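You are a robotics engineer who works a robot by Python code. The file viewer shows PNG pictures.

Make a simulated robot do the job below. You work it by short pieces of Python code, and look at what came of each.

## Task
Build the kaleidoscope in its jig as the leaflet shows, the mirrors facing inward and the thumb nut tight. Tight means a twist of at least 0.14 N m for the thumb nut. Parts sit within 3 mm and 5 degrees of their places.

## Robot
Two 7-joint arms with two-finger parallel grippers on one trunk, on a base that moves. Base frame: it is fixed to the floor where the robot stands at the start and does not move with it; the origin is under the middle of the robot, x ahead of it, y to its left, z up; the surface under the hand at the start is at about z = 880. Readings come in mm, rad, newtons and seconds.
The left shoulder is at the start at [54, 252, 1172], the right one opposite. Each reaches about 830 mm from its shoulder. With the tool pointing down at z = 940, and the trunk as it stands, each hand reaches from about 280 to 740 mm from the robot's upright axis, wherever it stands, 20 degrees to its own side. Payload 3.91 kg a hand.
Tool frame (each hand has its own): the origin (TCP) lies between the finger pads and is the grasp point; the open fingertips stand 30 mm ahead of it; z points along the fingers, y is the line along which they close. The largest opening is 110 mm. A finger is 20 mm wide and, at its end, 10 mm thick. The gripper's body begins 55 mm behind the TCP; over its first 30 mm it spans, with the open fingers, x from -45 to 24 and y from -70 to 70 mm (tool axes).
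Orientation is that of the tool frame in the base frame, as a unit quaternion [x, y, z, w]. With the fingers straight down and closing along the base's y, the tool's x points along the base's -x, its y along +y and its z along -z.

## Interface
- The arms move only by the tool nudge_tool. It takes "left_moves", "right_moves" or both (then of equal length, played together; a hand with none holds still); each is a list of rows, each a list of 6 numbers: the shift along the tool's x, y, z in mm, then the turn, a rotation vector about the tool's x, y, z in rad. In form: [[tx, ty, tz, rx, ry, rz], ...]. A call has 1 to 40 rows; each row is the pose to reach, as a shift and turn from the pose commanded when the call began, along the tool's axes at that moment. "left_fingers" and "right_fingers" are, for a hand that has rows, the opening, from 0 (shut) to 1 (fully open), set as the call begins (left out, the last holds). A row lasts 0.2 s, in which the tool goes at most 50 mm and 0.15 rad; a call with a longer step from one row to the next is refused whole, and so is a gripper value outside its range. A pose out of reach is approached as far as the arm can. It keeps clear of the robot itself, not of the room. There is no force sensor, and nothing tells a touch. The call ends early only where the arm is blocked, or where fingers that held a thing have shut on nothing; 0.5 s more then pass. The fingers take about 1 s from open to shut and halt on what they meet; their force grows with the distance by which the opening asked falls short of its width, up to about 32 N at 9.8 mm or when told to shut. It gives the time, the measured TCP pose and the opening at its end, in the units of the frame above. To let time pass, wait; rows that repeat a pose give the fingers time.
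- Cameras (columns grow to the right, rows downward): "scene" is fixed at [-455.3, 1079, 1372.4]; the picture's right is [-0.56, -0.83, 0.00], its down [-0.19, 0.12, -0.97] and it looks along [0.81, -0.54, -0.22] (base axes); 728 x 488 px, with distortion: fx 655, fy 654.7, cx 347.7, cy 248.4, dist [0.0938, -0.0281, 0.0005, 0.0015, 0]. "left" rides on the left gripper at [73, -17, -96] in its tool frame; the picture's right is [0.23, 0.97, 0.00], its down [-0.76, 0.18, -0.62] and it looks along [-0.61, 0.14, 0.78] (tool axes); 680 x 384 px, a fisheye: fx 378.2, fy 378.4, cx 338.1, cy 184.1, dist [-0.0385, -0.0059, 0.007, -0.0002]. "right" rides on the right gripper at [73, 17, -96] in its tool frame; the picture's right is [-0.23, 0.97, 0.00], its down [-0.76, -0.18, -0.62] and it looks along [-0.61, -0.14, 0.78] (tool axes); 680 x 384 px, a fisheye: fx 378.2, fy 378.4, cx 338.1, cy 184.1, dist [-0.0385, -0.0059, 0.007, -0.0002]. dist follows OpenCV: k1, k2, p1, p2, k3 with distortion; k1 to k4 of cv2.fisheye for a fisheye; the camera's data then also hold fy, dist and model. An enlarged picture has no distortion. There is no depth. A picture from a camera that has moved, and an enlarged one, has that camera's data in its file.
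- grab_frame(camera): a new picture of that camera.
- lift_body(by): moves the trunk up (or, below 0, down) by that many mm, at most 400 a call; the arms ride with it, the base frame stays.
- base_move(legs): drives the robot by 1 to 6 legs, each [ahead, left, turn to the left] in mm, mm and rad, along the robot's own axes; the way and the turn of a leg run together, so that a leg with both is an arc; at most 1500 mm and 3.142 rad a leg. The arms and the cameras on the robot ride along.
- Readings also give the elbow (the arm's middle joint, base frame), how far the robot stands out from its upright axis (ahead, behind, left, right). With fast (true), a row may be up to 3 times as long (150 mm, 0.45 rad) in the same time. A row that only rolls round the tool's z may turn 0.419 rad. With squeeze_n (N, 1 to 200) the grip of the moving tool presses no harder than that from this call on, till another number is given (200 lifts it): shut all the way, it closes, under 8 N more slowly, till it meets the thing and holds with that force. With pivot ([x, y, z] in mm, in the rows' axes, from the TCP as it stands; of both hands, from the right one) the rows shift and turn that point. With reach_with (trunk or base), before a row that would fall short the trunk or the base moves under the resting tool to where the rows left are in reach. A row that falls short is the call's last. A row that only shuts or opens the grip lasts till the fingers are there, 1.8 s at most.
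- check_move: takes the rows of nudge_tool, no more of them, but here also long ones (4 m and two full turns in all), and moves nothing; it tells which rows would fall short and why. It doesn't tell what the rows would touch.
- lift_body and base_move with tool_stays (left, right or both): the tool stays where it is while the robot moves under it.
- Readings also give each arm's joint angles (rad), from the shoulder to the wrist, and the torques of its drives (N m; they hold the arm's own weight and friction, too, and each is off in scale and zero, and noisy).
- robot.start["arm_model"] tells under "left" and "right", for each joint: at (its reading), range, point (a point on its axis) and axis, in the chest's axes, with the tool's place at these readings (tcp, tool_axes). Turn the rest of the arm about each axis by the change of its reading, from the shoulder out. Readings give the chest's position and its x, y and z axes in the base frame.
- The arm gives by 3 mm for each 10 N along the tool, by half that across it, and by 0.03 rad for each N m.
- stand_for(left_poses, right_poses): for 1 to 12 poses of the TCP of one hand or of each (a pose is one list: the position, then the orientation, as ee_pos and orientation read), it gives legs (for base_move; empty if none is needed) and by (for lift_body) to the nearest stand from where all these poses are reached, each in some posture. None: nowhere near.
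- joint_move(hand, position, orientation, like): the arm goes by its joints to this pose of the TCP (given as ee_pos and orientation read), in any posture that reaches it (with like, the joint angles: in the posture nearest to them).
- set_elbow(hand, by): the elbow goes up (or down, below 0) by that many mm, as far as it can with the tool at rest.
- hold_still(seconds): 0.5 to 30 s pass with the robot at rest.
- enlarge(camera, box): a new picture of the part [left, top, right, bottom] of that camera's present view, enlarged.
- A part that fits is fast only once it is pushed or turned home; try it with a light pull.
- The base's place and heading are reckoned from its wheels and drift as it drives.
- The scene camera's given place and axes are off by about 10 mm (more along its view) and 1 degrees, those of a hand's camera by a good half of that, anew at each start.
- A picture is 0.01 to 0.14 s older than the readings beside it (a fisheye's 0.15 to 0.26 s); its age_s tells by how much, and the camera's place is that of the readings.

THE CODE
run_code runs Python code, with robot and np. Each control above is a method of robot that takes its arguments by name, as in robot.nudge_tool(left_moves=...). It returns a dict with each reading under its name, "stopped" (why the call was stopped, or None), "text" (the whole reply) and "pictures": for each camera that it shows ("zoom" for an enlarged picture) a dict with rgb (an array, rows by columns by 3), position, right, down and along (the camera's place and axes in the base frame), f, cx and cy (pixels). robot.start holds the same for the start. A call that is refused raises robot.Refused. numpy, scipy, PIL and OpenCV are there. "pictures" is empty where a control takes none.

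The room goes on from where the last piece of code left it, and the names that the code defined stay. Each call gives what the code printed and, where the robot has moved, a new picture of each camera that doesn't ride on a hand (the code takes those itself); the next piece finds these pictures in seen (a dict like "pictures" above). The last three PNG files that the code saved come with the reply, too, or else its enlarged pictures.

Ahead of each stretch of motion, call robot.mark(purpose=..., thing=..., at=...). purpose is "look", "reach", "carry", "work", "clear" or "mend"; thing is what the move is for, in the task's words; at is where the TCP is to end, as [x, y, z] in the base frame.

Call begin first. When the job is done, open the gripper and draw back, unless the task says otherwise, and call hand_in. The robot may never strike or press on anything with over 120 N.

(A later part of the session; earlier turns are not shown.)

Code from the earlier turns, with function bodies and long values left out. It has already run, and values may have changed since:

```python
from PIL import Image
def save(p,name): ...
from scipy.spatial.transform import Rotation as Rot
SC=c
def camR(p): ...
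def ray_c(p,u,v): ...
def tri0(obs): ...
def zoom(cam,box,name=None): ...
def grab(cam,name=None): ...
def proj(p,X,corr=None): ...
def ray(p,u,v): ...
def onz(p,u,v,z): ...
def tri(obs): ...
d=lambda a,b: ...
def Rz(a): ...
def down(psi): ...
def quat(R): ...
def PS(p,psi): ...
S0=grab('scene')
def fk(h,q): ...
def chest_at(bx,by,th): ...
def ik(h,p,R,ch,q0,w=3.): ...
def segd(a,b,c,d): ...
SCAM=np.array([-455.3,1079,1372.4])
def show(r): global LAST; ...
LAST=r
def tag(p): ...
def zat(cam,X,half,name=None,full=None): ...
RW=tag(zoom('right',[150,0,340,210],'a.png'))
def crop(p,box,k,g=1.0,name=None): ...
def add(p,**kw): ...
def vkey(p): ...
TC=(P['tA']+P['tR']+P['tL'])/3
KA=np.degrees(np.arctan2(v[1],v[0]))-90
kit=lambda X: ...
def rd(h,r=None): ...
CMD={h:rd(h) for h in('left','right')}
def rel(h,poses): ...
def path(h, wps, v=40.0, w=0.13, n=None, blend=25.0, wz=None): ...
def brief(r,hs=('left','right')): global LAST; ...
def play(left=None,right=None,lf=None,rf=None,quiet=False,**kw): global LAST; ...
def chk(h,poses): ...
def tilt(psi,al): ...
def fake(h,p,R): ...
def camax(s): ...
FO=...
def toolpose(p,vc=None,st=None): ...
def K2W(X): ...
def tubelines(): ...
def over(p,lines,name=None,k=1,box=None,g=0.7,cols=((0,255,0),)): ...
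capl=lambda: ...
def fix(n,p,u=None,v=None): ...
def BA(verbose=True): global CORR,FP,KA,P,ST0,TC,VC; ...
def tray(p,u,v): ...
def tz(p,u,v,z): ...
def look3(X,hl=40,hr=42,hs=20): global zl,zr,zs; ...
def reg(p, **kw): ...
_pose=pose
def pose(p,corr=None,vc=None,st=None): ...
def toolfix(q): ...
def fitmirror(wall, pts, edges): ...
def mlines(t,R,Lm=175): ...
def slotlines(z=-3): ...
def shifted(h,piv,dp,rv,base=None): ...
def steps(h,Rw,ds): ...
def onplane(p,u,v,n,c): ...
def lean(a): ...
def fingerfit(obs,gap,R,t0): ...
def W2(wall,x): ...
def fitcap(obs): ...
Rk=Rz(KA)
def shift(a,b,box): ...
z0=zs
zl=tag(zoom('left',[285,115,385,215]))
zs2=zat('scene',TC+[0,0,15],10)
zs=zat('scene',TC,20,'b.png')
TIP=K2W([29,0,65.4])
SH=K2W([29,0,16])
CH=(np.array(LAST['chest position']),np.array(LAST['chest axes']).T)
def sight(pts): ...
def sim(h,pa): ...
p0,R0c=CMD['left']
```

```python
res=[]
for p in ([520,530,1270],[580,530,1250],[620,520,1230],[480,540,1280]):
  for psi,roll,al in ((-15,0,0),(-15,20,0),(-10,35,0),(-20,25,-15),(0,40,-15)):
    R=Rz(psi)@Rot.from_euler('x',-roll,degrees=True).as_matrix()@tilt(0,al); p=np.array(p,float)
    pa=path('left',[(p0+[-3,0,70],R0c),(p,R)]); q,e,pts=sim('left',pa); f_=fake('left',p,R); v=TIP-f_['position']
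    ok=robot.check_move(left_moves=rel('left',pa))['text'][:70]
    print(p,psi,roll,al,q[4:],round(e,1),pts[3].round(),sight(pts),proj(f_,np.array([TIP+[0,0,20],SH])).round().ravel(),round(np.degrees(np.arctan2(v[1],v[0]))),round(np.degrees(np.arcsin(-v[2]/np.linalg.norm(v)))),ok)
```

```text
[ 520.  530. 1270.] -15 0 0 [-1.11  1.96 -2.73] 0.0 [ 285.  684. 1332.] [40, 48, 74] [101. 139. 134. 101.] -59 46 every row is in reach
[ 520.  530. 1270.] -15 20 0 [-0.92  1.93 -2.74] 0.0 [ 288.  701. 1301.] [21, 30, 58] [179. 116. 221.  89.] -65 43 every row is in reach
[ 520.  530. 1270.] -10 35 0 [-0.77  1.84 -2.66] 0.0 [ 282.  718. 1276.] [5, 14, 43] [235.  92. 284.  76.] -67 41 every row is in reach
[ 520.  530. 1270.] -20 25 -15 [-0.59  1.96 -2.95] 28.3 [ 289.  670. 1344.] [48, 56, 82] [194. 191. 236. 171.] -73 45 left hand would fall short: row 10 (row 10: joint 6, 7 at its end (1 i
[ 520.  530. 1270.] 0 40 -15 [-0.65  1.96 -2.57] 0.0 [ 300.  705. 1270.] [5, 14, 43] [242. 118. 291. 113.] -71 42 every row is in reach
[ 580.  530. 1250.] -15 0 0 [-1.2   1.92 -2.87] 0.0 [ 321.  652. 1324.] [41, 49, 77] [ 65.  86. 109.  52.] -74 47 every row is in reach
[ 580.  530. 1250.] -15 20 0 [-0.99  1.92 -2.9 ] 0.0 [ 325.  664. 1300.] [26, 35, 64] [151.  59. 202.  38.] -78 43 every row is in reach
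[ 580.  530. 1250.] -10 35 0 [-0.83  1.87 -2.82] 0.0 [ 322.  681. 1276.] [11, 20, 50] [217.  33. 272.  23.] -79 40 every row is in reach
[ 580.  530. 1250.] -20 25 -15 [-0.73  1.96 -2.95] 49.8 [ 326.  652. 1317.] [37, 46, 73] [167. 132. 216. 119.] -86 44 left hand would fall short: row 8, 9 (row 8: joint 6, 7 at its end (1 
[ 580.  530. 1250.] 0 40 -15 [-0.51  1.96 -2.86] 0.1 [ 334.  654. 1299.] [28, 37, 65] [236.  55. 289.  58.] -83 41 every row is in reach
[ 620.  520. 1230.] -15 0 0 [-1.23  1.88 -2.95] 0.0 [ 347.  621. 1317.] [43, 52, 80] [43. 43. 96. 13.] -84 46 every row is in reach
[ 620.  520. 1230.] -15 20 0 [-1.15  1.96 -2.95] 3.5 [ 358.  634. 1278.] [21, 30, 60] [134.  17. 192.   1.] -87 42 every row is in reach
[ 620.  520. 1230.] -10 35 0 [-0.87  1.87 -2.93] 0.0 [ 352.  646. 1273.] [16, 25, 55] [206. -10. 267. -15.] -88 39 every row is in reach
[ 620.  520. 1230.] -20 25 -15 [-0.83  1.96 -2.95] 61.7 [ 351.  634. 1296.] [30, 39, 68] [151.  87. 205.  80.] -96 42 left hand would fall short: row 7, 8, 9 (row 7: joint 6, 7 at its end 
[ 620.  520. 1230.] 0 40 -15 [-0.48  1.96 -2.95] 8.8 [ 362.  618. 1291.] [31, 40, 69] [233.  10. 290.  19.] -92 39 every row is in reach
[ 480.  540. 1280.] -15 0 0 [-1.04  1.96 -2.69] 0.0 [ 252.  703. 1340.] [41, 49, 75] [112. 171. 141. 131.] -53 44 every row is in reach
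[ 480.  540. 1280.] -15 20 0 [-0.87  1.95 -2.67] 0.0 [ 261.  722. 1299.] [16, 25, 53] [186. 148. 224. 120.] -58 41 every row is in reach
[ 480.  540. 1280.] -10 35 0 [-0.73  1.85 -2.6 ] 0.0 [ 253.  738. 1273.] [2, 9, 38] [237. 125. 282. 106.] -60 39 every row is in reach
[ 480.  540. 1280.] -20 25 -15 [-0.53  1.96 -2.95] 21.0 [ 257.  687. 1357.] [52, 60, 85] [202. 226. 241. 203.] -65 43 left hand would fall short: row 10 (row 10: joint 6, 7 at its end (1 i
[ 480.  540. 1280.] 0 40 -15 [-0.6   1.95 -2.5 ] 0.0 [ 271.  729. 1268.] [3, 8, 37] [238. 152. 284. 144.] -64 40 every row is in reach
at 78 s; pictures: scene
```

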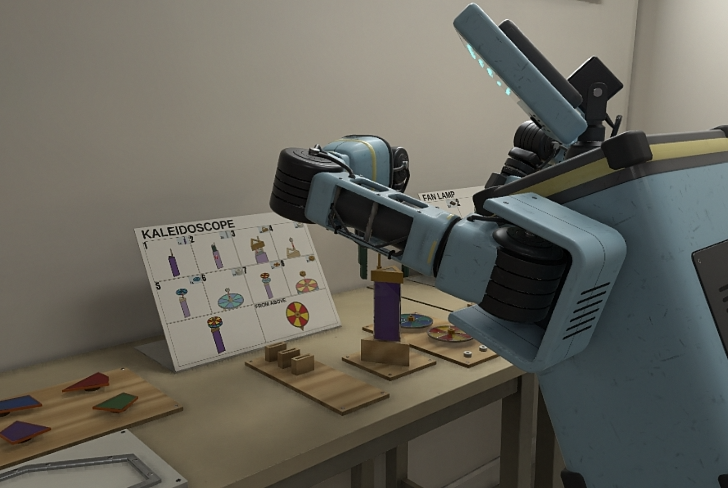

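```python
b_=onz(SC,607,232,888); o,d_=ray(SC,612,65); print('fan',b_,o+d_*np.linalg.norm((b_-o)[:2])/np.linalg.norm(d_[:2]))
b_=onz(S0,557,311,888); o,d_=ray(S0,557,268); print('shade',b_,o+d_*np.linalg.norm((b_-o)[:2])/np.linalg.norm(d_[:2]))
b_=onz(S0,567,285,880); o,d_=ray(S0,567,223); print('other',b_,o+d_*np.linalg.norm((b_-o)[:2])/np.linalg.norm(d_[:2]))
print({k:P[k] for k in('s1','s2','nut','red','blue')})
Rs=down(KA); hs=P['s1']+[0,0,30+22]
par=path('right',[(hs+[0,-20,90],tilt(KA+15,6)),(hs+[0,0,3],Rs)],v=30,w=.13)+[(hs,Rs)]
pal=path('left',[(p0+[-3,0,85],R0c),([600,535,1265],down(-12))],v=30,n=len(par),blend=25)
q,e,pts=sim('right',par); print(len(par),q,pts[3]); chk('right',par); chk('left',pal)
for q,Q in pal: print(kit(q+Q[:,2]*30))
```

```text
fan [ 665.06 -169.49  888.  ] [ 666.82 -167.9  1028.22]
shade [ 564.93 -215.05  888.  ] [ 569.47 -211.45  996.7 ]
other [ 734.91 -467.08  880.  ] [ 743.29 -460.57 1060.89]
{'s1': array([458.49, 185.05, 895.84]), 's2': array([464.94, 135.4 , 895.82]), 'nut': array([471.52,  86.07, 900.94]), 'red': array([554.44, 142.45, 910.  ]), 'blue': array([673.38, 157.72, 910.  ])}
13 [ 1.84  0.53 -1.54  2.16 -1.69  1.6  -1.47] [ 498.97 -120.92 1132.49]
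every row is in reach
every row is in reach
[ 5.32  8.54 10.22]
[ 4.55  8.64 32.26]
[ 3.58  8.77 59.81]
[ 5.96 15.43 82.68]
[14.58 34.31 96.76]
[ 25.21  57.12 108.02]
[ 35.84  79.93 119.28]
[ 46.47 102.74 130.54]
[ 57.1  125.55 141.8 ]
[ 67.73 148.36 153.07]
[ 78.37 171.16 164.33]
[ 86.87 189.41 173.34]
[ 91.12 198.53 177.84]
at 78 s; pictures: scene
```

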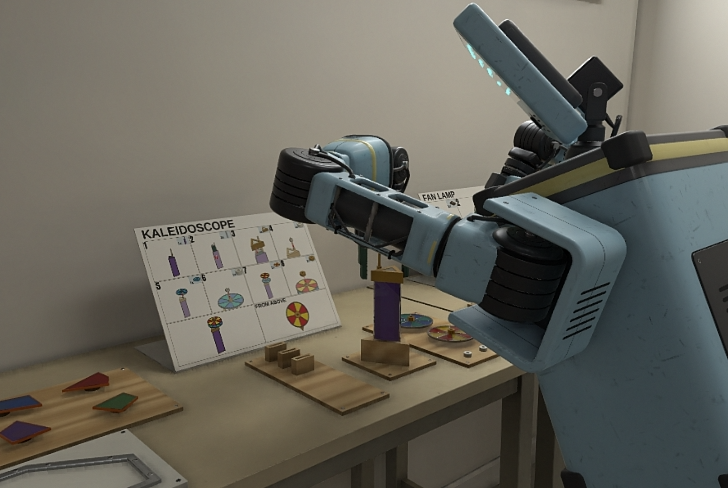

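```python
robot.mark(purpose='reach',thing='first spacer',at=[float(x) for x in P['s1']+[0,0,24]])
r=play(left=pal,right=par,rf=32,lf=110)
zr=tag(zoom('right',[250,20,430,200],'b.png')); zs=zat('scene',P['s1']+[0,0,15],20,'c.png'); L5=tag(grab('left','a.png'))
```

```text
t 80.8 stopped None chest [116.9, 212.9, 1179.1] chest position: [116.9, 212.9, 1179.1]|chest axes: [[0.9052, 0.161, -0.3933], [-0.1751, 0.9846, 0.0001], [0.3872, 0.0688, 0.9194]]
left [ 599.5  534.9 1266.1] err [-0.5 -0.1  1.1] [ 0.11 -0.01  0.07] gap 109.7 
  q [2.494, 0.459, -1.6, 1.031, -1.262, 1.976, -2.899] tau [18.97, -1.09, 6.12, -1.4, -0.08, -0.02, 0.07] elbow [334.6, 630.2, 1327.9]
right [457.8 186.4 947.6] err [-0.69  1.35 -0.24] [-0.22 -0.13  0.14] gap 31.8 
  q [1.852, 0.529, -1.559, 2.159, -1.688, 1.593, -1.471] tau [15.98, -0.5, 8.26, 1.25, -0.1, 0.01, -0.02] elbow [501.9, -117.7, 1133.7]
at 81 s; pictures: scene, b.png, c.png, a.png
```

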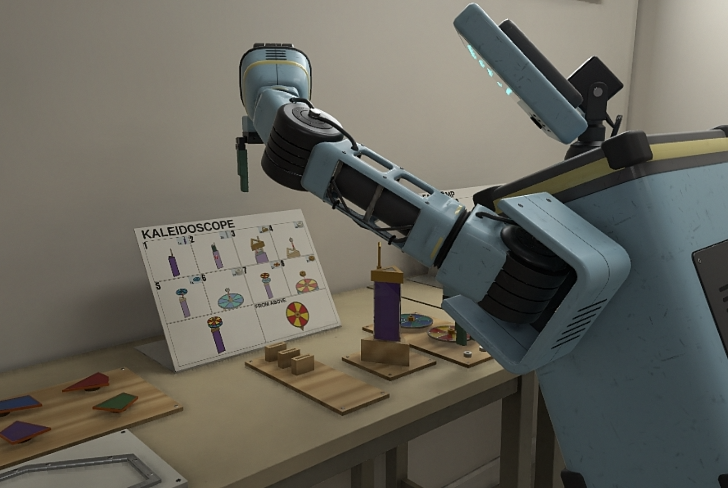

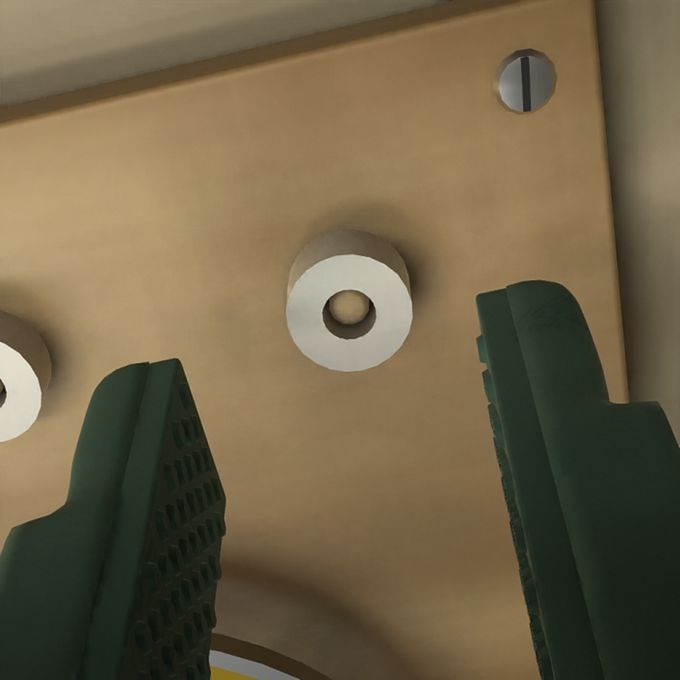

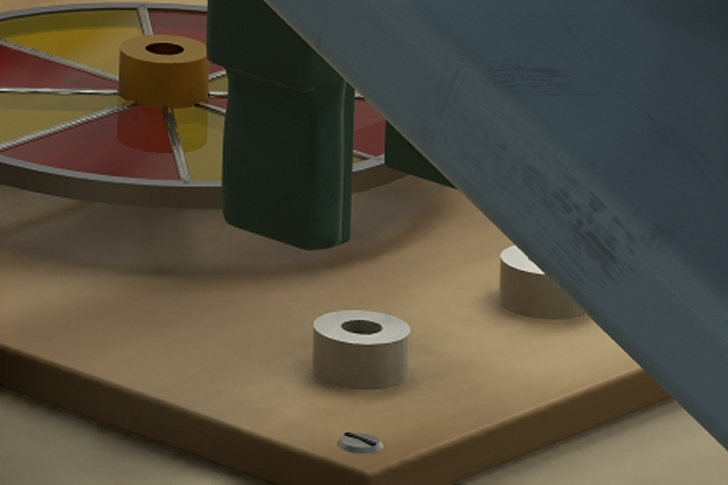

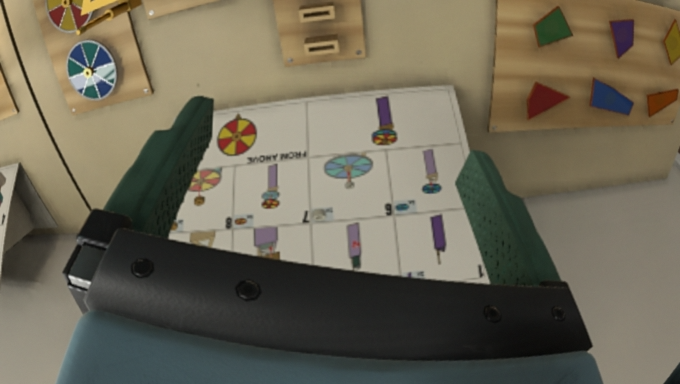

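```python
R3a=zr; S6=zs
R3b=tag(zoom('right',[60,40,330,260],'a.png'))
R3c=tag(zoom('right',[440,0,680,200],'b.png'))
z=zoom('left',[165,95,300,230]); Image.fromarray(z['rgb'][::-1,::-1]).save('c.png')
```

```text
at 81 s; pictures: a.png, b.png, c.png
```

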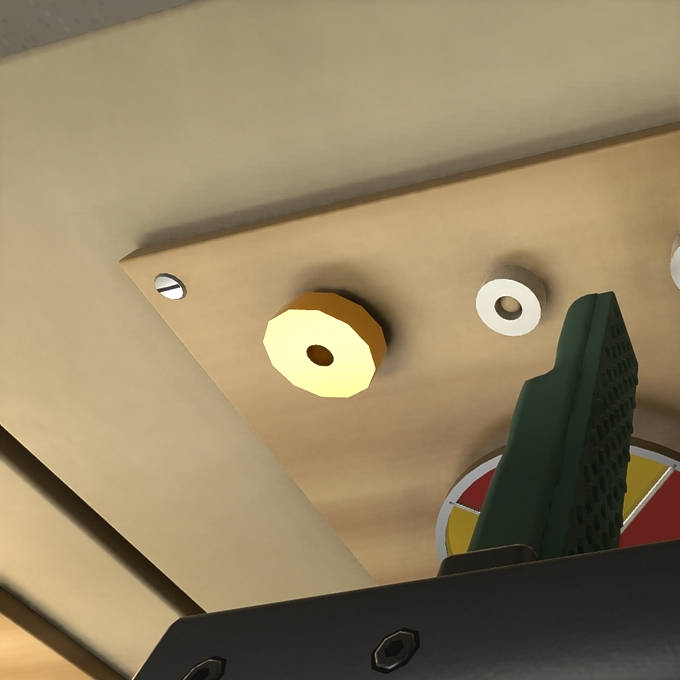

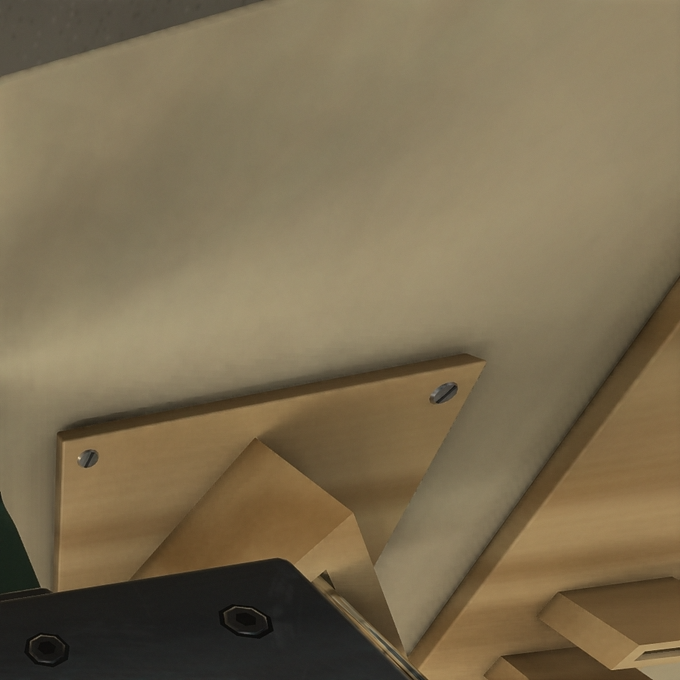

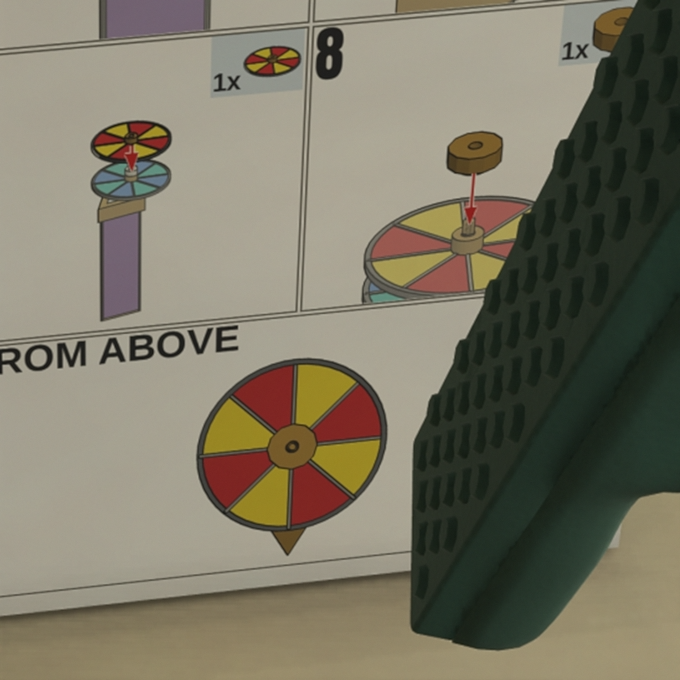

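```python
add(R3a,s1=(349.5,314.5),w2=(526,82.5)); add(R3b,w1=(170,287),nut=(320,355),s2=(508,308)); add(R3c,j1=(88,458.5),j2=(444,393))
add(S6,s1=(362,327),w2=(360,441),red=(164,49))
FO+= [(R3a,R3a,1,-1,31.8,179,358),(R3a,R3a,-1,-1,31.8,226,498),(R3a,R3a,1,1,31.8,475,294),(S6,R3a,1,1,31.8,350,243),(S6,R3a,-1,-1,31.8,384,167)]
_p=pose; pose=_pose
BA(False); pose=_p
t,R=toolpose(R3a); print(t-CMD['right'][0],np.degrees(Rot.from_matrix(R@CMD['right'][1].T).as_rotvec()),R.T@(P['s1']-t),P['s1'])
print(tz(R3a,179,358,30),tz(R3a,226,498,30),tz(R3a,475,294,30))
z1=zoom('scene',[213,280,249,312]); z2=zoom('scene',[291,265,327,297]); Image.fromarray(np.hstack([z1['rgb'],z2['rgb']])).save('a.png')
```

```text
cost 75.09455553434566 685 stand [ 0.03 -1.29  0.13] FP [ 9.69  0.82 30.21] finger res [0.97 0.27 0.14 0.36 0.27 0.36 0.17 0.41 0.93 0.54 1.08 1.09 1.39 3.12 0.8  0.62 0.87 0.37 0.27 0.27] TC [ 535.33  327.18 1056.94] 7.598879817949647
left [ -3.55  -2.58 -10.71] [0.07 0.32 0.33]
right [-1.84  4.63 -2.95] [-0.19  0.23 -0.12]
scene [ 0.02  4.01 -5.99] [ 1.35 -0.39  0.16]
left [ 220.1  300.6 1410.7] [ 0.04 -0.2   0.6 ] [0.01 0.03 0.01]
right [ 289.9   65.6 1333.5] [-0.04  0.15  0.67] [-0.12 -0.12 -0.12]
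right [ 346.9  280.9 1334.1] [ 0.86  1.77 -0.34] [-0.06 -0.04 -0.22]
left [ 245.2  540.2 1412.8] [-0.94 -0.2  -0.4 ] [-0.1  -0.08 -0.12]
right [ 415.9   28.2 1197.2] [-0.67  0.97 -1.03] [0.22 0.2  1.21]
left [ 512.6  476.5 1256. ] [ 0.29 -1.67  0.8 ] [-0.03  0.12 -0.06]
right [ 383.5  192.9 1042.9] [ 0.43 -0.63 -0.26] [-0.1  -0.07 -0.22]
M1R [ 579.23  490.02 1065.43] [0.14, 0.31, 0.62, 0.16, 0.21]
w3 [743.66  87.07 888.15] [0.24, 0.78, 0.42, 0.39, 0.24]
[ 0.08  0.16 -0.68] [-0.14 -0.23  0.33] [ 0.56  1.08 51.47] [458.08 186.08 895.68]
[  9.69 -16.66  30.  ] [ -9.41 -16.62  30.  ] [ 9.84 16.74 30.  ]
at 81 s; pictures: a.png
```

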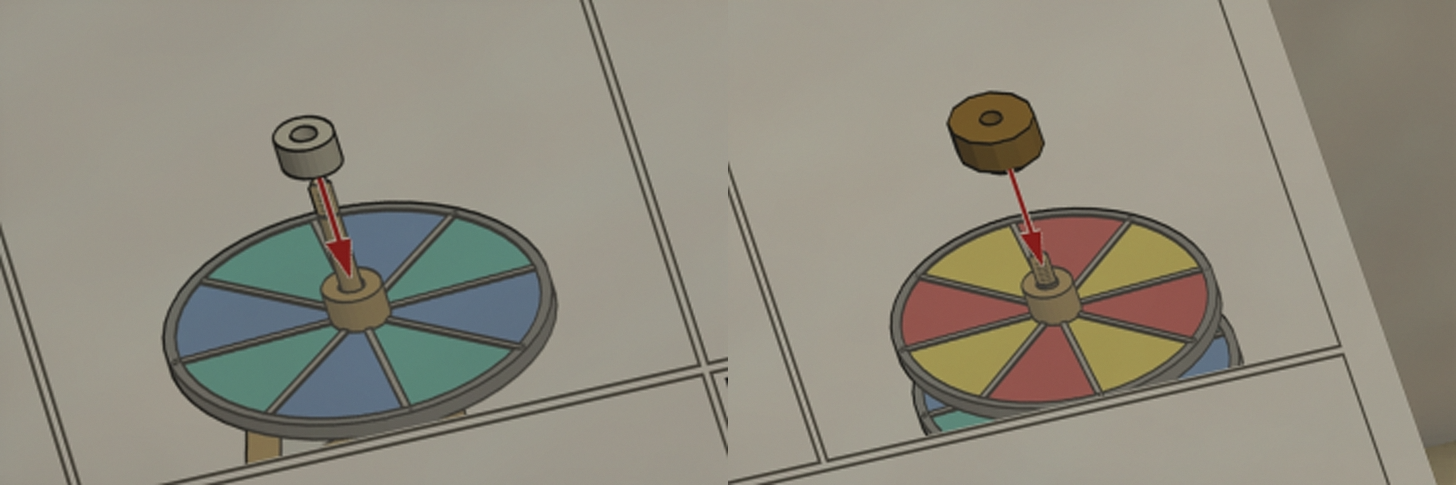

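```python
TIP=K2W([29,0,65.4]); SH=K2W([29,0,16]); Rk=Rz(KA)
p,R=CMD['right']; g=p+R@[.5,1.0,27.3]
r=play(right=[(p+(g-p)*s,R) for s in(.25,.62,.9,1)],quiet=True)
r=play(right=[CMD['right']],rf=0,squeeze_n=14)
GS1=CMD['right']
zr=tag(zoom('right',[290,90,390,190],'b.png')); zs=zat('scene',P['s1']+[0,0,8],20,'c.png')
```

```text
t 83.0 stopped None chest [117.0, 212.9, 1179.1] chest axes: [[0.9052, 0.161, -0.3933], [-0.1751, 0.9845, 0.0], [0.3872, 0.0689, 0.9194]]
right [457.3 186.8 920.7] err [-0.56  0.82  0.16] [-0.01  0.11  0.14] gap 15.3 
  q [1.803, 0.527, -1.595, 2.143, -1.754, 1.559, -1.482] tau [15.65, -1.48, 7.92, 1.4, -0.17, 0.08, 0.06] elbow [498.9, -119.0, 1117.7]
at 83 s; pictures: scene, b.png, c.png
```

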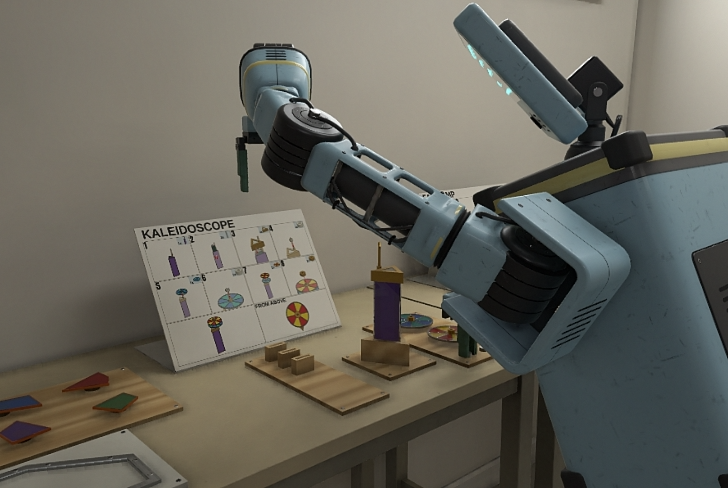

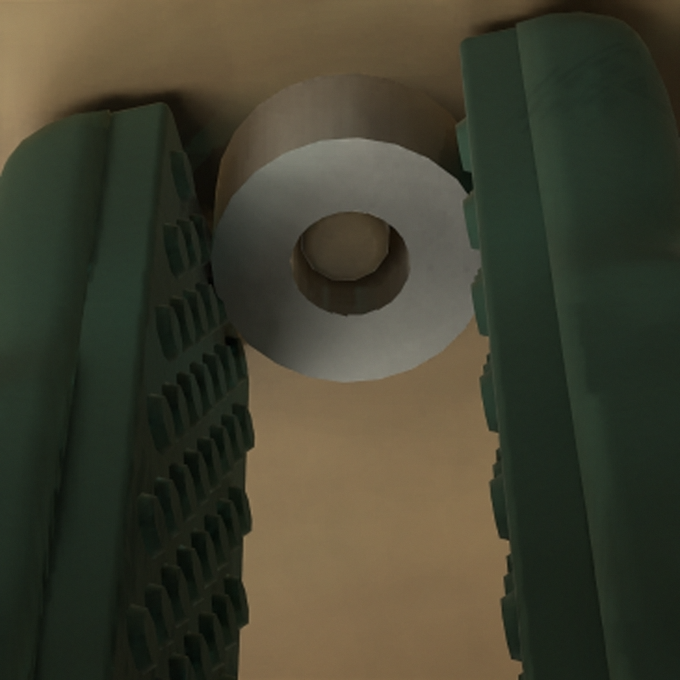

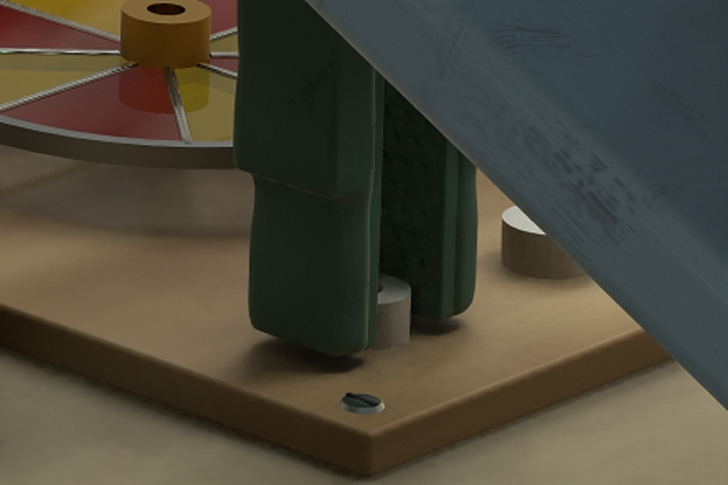

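```python
print(tz(zr,350,263,24.2))
p0,R0c=CMD['right']; hov=TIP+[0,0,32.3+4]
pa=path('right',[(p0+[0,0,50],R0c),([485,225,1125],R0c),(hov+[-8,-14,16],R0c),(hov+[0,0,3],R0c)],v=36,blend=30)+[(hov+[0,0,.8],R0c),(hov,R0c)]
for q,Q in pa: print(kit(q+Q[:,2]*32))
c=robot.check_move(right_moves=rel('right',pa)); print(c['text'])
def lookp(dz=8):
    global zl,zr,zs
    zl=zat('left',TIP+[0,0,dz-10],36,'a.png'); zr=tag(zoom('right',[275,55,405,185],'b.png')); zs=zat('scene',TIP+[0,0,-10],20,'c.png')
if c['text'].startswith('every'):
    robot.mark(purpose='carry',thing='first spacer',at=[float(x) for x in SH+[0,0,32]])
    r=play(right=pa); lookp()
```

```text
[ 0.34  0.14 24.2 ]
[ -95.46 -129.72 -154.6 ]
[ -95.03 -129.26 -127.1 ]
[ -90.32 -124.1   -93.65]
[ -83.48 -116.61  -60.68]
[ -76.64 -109.12  -27.71]
[ -69.79 -101.63    5.25]
[-59.   -90.41  33.34]
[-39.38 -70.85  50.49]
[-16.84 -48.53  64.04]
[  5.7  -26.2   77.58]
[22.46 -8.54 81.2 ]
[29.  -0.  72.7]
[29.  -0.  70.5]
[29.  -0.  69.7]
every row is in reach
t 86.1 stopped None chest [116.3, 213.8, 1179.8] chest axes: [[0.906, 0.1611, -0.3915], [-0.1751, 0.9845, 0.0], [0.3854, 0.0686, 0.9202]]
right [ 565.7  333.8 1159.4] err [1.63 2.78 0.76] [-0.01  0.11  0.14] gap 15.3 
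  q [2.283, 0.031, -1.466, 1.218, -1.311, 1.78, -1.869] tau [18.83, 0.63, 7.64, -1.07, -0.12, 0.02, 0.06] elbow [485.2, 43.5, 1277.9]
at 86 s; pictures: scene, a.png, b.png, c.png
```

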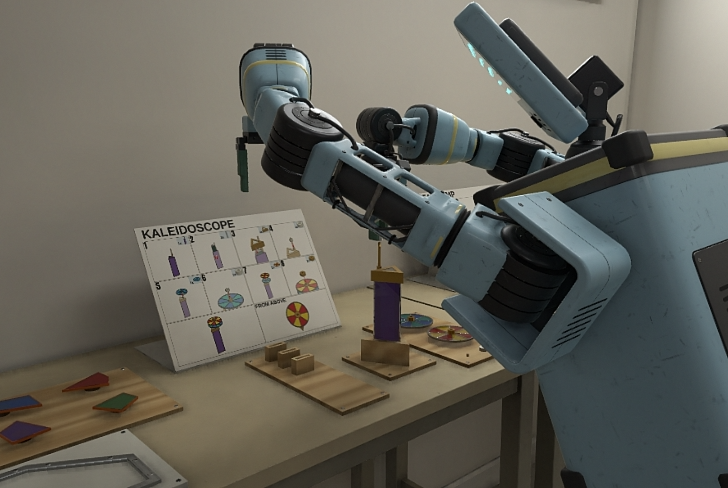

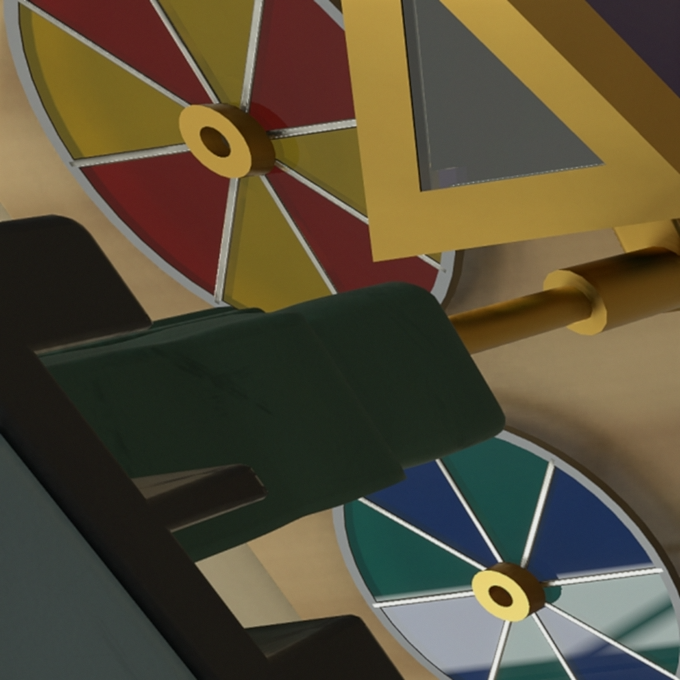

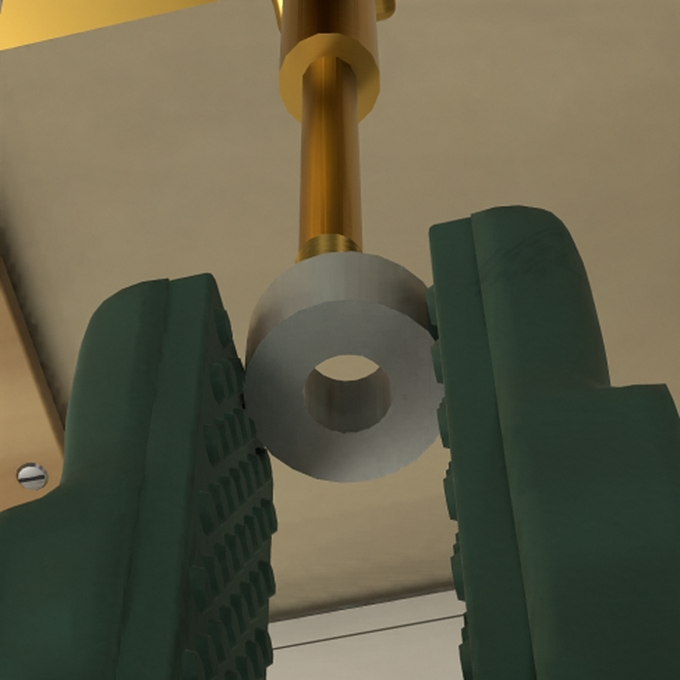

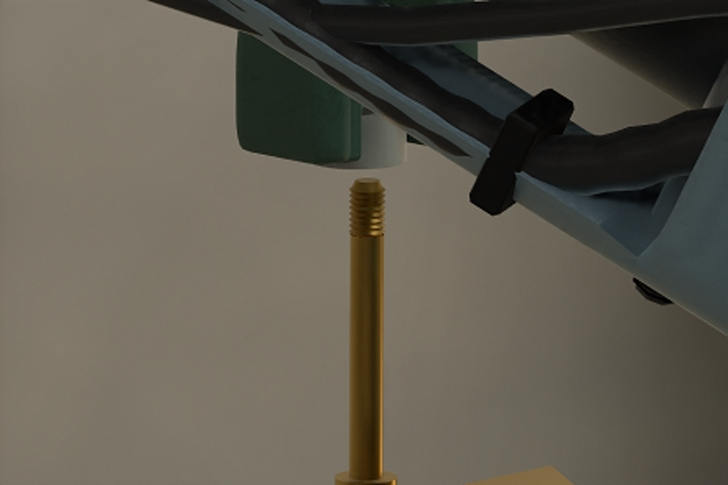

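```python
print('hole',tz(zr,348,393.5,24.3),'shoulder',tz(zr,329.5,78.5,85.2),'thread base',tz(zr,331,266,44.7))
R=CMD['right'][1]
def sceneoff(zs,u1,v1,u2,v2):
    o,d1=ray(zs,u1,v1); _,d2=ray(zs,u2,v2); D=np.linalg.norm(TIP-o); n=np.cross(d1,[0,0,1]); n/=np.linalg.norm(n)
    return n,(d2-d1)@n*D
n,s=sceneoff(zs,357.7,160,367,180); print(R.T@n,s)
# left camera: finger's edges against the post
ql=reg(zl,red=(214.5,141.5),blue=(500.5,596.5),sh=(574.5,301.5))
t=CMD['right'][0]
for uv in ((400,283),(504,428),(270,314),(404,467)): print(R.T@(onplane(ql,*uv,R[:,1],TIP+R[:,1]*15)-TIP))
```

```text
hole [ 0.22  0.16 24.3 ] shoulder [ 1.75 -0.84 85.2 ] thread base [ 1.04 -0.94 44.7 ]
[ 0.69 -0.72  0.  ] 1.5309488043181727
left reg [ 1.48 -0.14 -0.32] [-0.04  0.07 -0.19] [0.03 0.18 0.2 ]
[ 9.29 15.   -6.94]
[-11.04  15.    -3.43]
[  9.15  15.   -31.47]
[-11.23  15.   -25.91]
at 86 s; pictures: none, as the robot has not moved
```

```python
r=play(right=steps('right',R,[[.6,-.8,.6],[.9,-1.2,1.8],[.9,-1.2,3.2],[.9,-1.2,4.8],[.9,-1.2,6.4],[.9,-1.2,7.8]]))
lookp()
```

```text
t 87.7 stopped None chest [116.4, 213.8, 1179.7] chest axes: [[0.9059, 0.1611, -0.3916], [-0.1751, 0.9846, 0.0], [0.3855, 0.0686, 0.9202]]
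right [ 562.6  331.4 1150.8] err [-0.74  1.69 -0.04] [-0.01  0.11  0.14] gap 15.3 
  q [2.271, 0.044, -1.471, 1.25, -1.318, 1.768, -1.855] tau [18.72, 0.84, 7.75, -1.06, 0.05, 0.06, 0.0] elbow [486.7, 41.5, 1275.3]
at 88 s; pictures: scene, a.png, b.png, c.png
```

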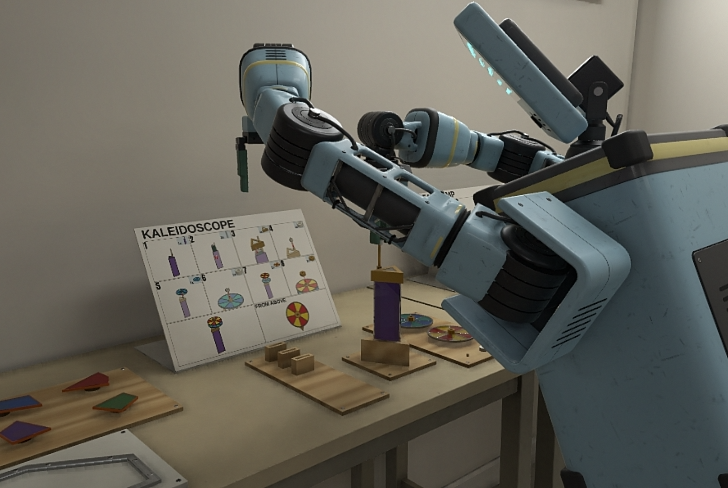

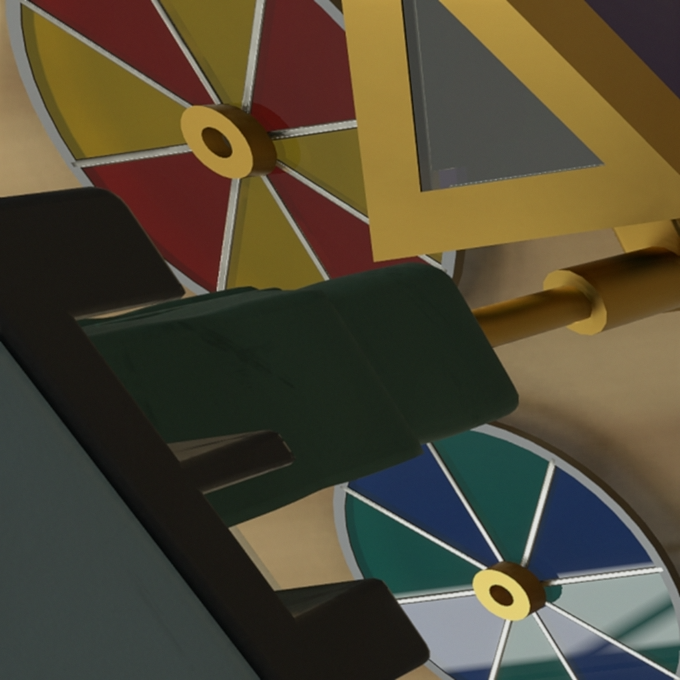

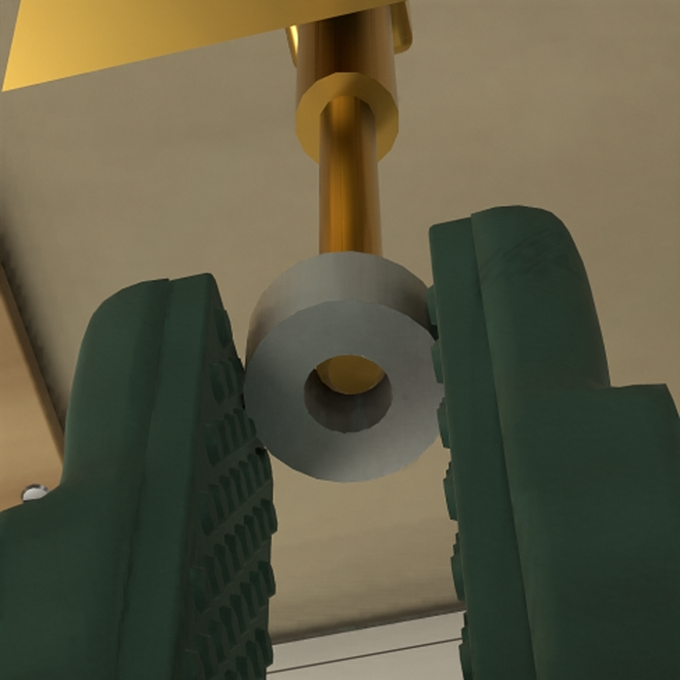

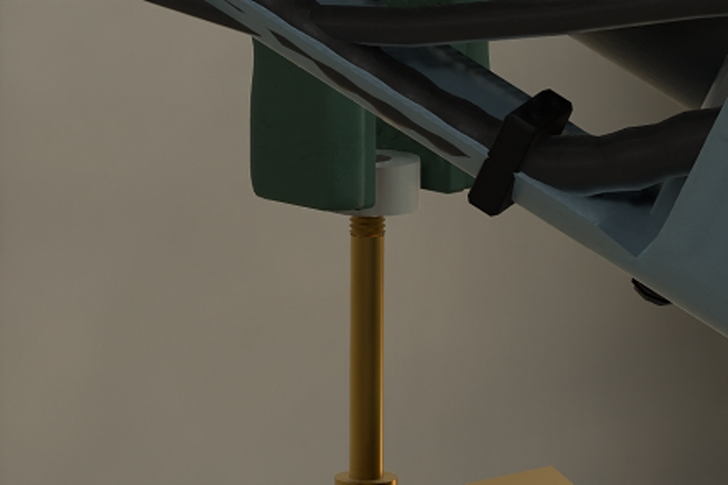

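```python
print('shoulder',tz(zr,347.5,119.5,77.4))
r=play(right=steps('right',R,[[-.5,.15,4],[-.8,.25,13],[-.8,.25,24],[-.8,.25,34],[-.8,.25,41],[-.8,.25,44.3],[-.8,.25,45.6]]))
zr=tag(zoom('right',[260,60,420,220],'b.png')); zs=zat('scene',SH+[0,0,18],22,'c.png')
```

```text
shoulder [ 0.24  0.62 77.4 ]
t 89.4 stopped None chest [116.3, 213.8, 1179.8] chest axes: [[0.906, 0.1611, -0.3914], [-0.1751, 0.9845, 0.0], [0.3854, 0.0685, 0.9202]]
right [ 563.4  331.7 1105.4] err [-0.7   1.64  0.16] [-0.01  0.11  0.14] gap 15.3 
  q [2.199, 0.066, -1.508, 1.319, -1.367, 1.702, -1.827] tau [18.73, 0.61, 7.71, -0.95, -0.04, 0.04, -0.01] elbow [496.2, 32.7, 1251.8]
at 89 s; pictures: scene, b.png, c.png
```

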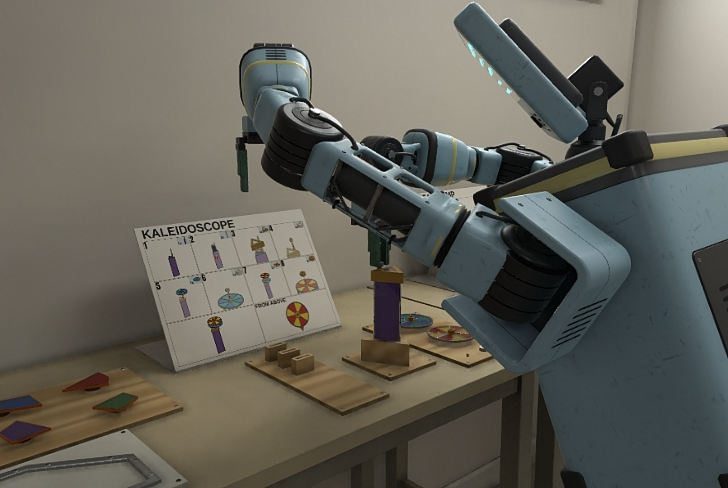

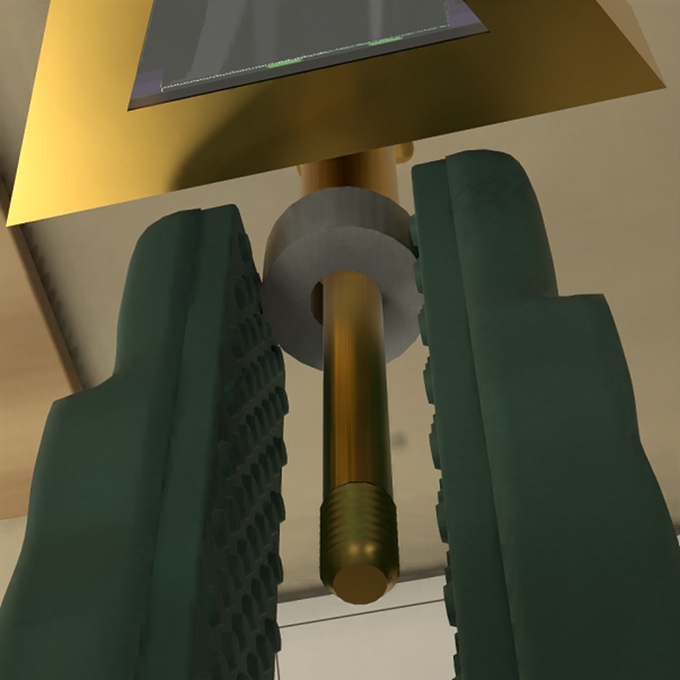

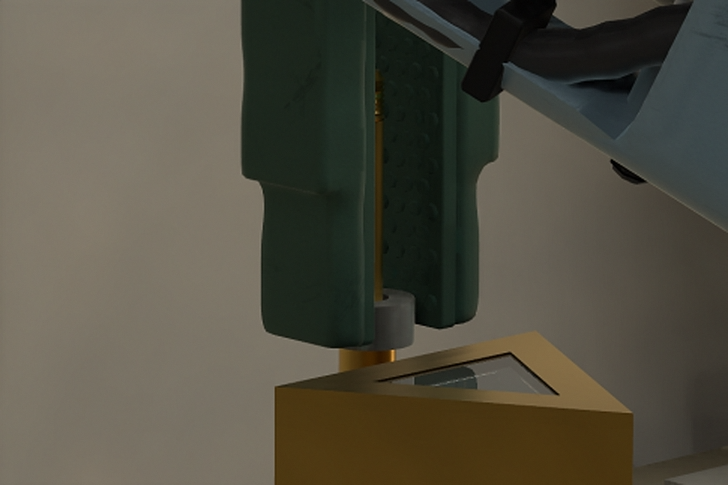

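```python
PC=CMD['right'][0]+R@[0,.6,0]; print(PC,SH)
WA={}
for nm,uvs in (('blue',((500,508),(542,556),(534,608),(483,635),(418,625),(373,584),(374,531),(429,498))),('red',((424,288),(479,353),(470,422),(412,459),(338,446),(280,392),(277,317),(339,272)))):
    Q=np.array([onz(RW,*uv,902) for uv in uvs]); c=Q.mean(0); a=np.degrees(np.arctan2(*(Q-c).T[1::-1]))-KA
    # first-colour sector runs from spoke 1 (ccw) to spoke 0
    st=np.mean((a+45*(np.arange(8)-1)-a[1]+180)%360-180)+a[1]; WA[nm]=(st+45)%90-45
    print(nm,c,a,np.linalg.norm(Q-c,axis=1).mean(),'turn needed',-WA[nm])
```

```text
[ 564.02  330.66 1105.24] [ 564.07  331.02 1072.94]
blue [672.44 159.28 902.  ] [ 134.66   89.79   44.77    0.04  -45.77  -90.12 -133.97 -180.57] 47.92743836273243 turn needed 0.1465099082263066
red [554.01 143.7  902.  ] [ 134.59   89.46   45.13   -0.52  -44.94  -89.29 -134.62 -180.49] 48.7635880503439 turn needed 0.08543515748203845
at 89 s; pictures: none, as the robot has not moved
```

```python
p0,R0c=CMD['right']; g=P['blue']+[0,-.3,27]
pa=path('right',[(p0+[0,0,76],R0c),([620,235,1150],R0c),(g+[0,0,70],R0c),(g+[0,0,2.5],R0c)],v=34,blend=20)+[(g,R0c)]
for q,Q in pa[:6]: print(q+Q[:,2]*30-TIP)
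c=robot.check_move(right_moves=rel('right',pa)); print(c['text'])
if c['text'].startswith('every'):
    robot.mark(purpose='clear',thing='first spacer',at=[float(x) for x in p0+[0,0,70]])
    r=play(right=[CMD['right']],rf=28,quiet=True); print(r['right_finger_gap'])
    robot.mark(purpose='reach',thing='blue wheel',at=[float(x) for x in g-[0,0,3]])
    r=play(right=pa)
    zr=tag(zoom('right',[260,60,420,220],'b.png')); zs=zat('scene',P['blue']+[0,0,5],20,'c.png'); z=zat('scene',SH+[0,0,18],22,'a.png')
```

```text
[  0.03  -0.95 -34.3 ]
[ 0.03 -0.95 -8.69]
[ 1.29 -3.11 20.01]
[ 12.91 -22.87  21.7 ]
[ 28.52 -49.41  12.98]
[ 44.13 -75.96   4.26]
every row is in reach
28.2
t 93.4 stopped None chest [116.2, 213.7, 1180.2] chest axes: [[0.9063, 0.1612, -0.3906], [-0.1751, 0.9846, 0.0], [0.3846, 0.0684, 0.9205]]
right [670.9 159.6 937.2] err [-2.01  0.94  0.48] [-0.01  0.11  0.14] gap 28.2 
  q [1.953, 0.466, -1.682, 1.386, -1.564, 1.45, -2.18] tau [20.48, -1.44, 8.39, 0.08, -0.12, -0.02, 0.03] elbow [506.9, -100.9, 1162.3]
at 93 s; pictures: scene, b.png, c.png, a.png
```

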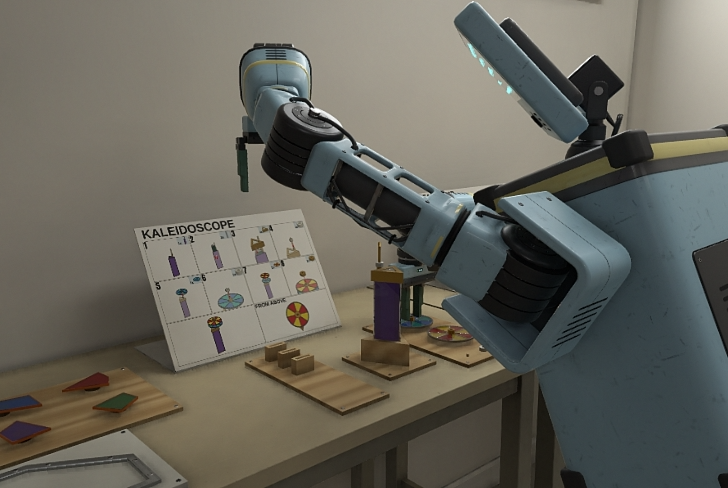

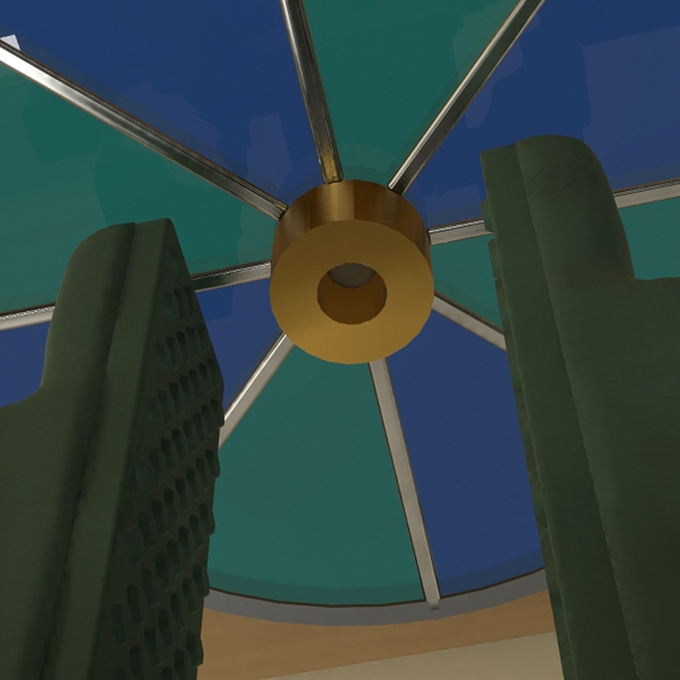

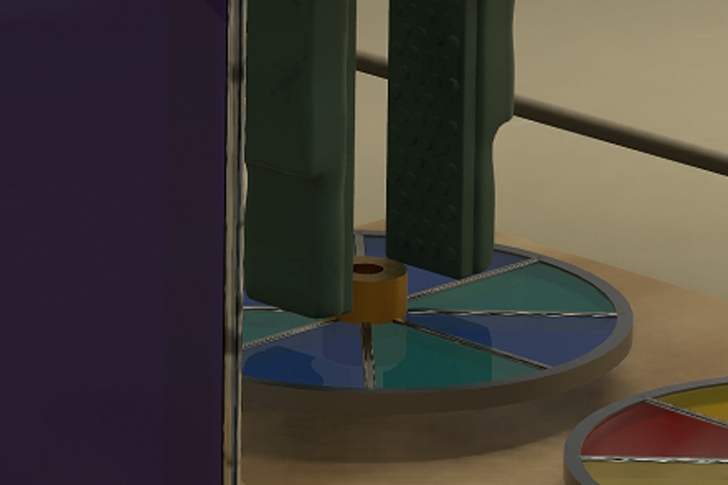

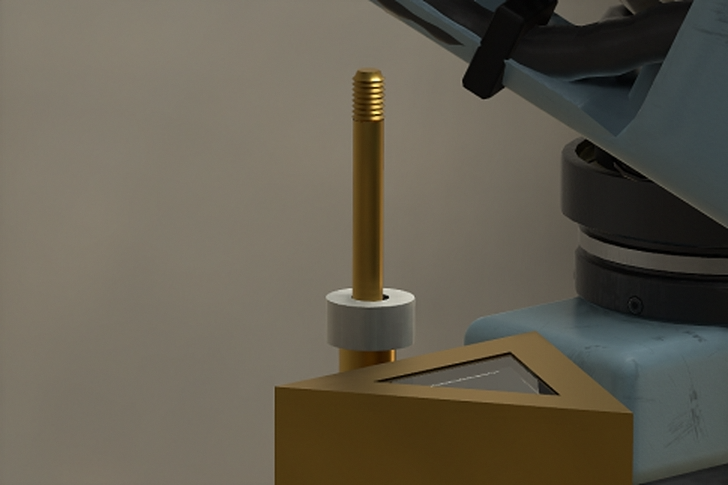

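```python
c_=tz(zr,352,293,26.9); print(c_)
R=CMD['right'][1]
r=play(right=steps('right',R,[[c_[0]*.7,c_[1]*.7,2],[c_[0],c_[1],3.0]]),quiet=True)
r=play(right=[CMD['right']],rf=0,squeeze_n=24)
GB=CMD['right']; print(GB[0]-P['blue'])
zr=tag(zoom('right',[260,60,420,220],'b.png')); zs=zat('scene',P['blue']+[0,0,5],20,'c.png')
```

```text
[-0.44  0.61 26.9 ]
t 95.2 stopped None chest [116.2, 213.8, 1180.2] chest axes: [[0.9063, 0.1612, -0.3907], [-0.1751, 0.9845, 0.0], [0.3846, 0.0684, 0.9205]]
right [672.  159.6 934.6] err [-1.27  0.27  0.88] [-0.01  0.11  0.14] gap 15.4 
  q [1.948, 0.463, -1.682, 1.381, -1.567, 1.447, -2.182] tau [20.71, -1.18, 8.41, 0.15, -0.12, 0.07, 0.02] elbow [504.7, -97.6, 1161.2]
[ 0.36  0.37 24.  ]
at 95 s; pictures: scene, b.png, c.png
```

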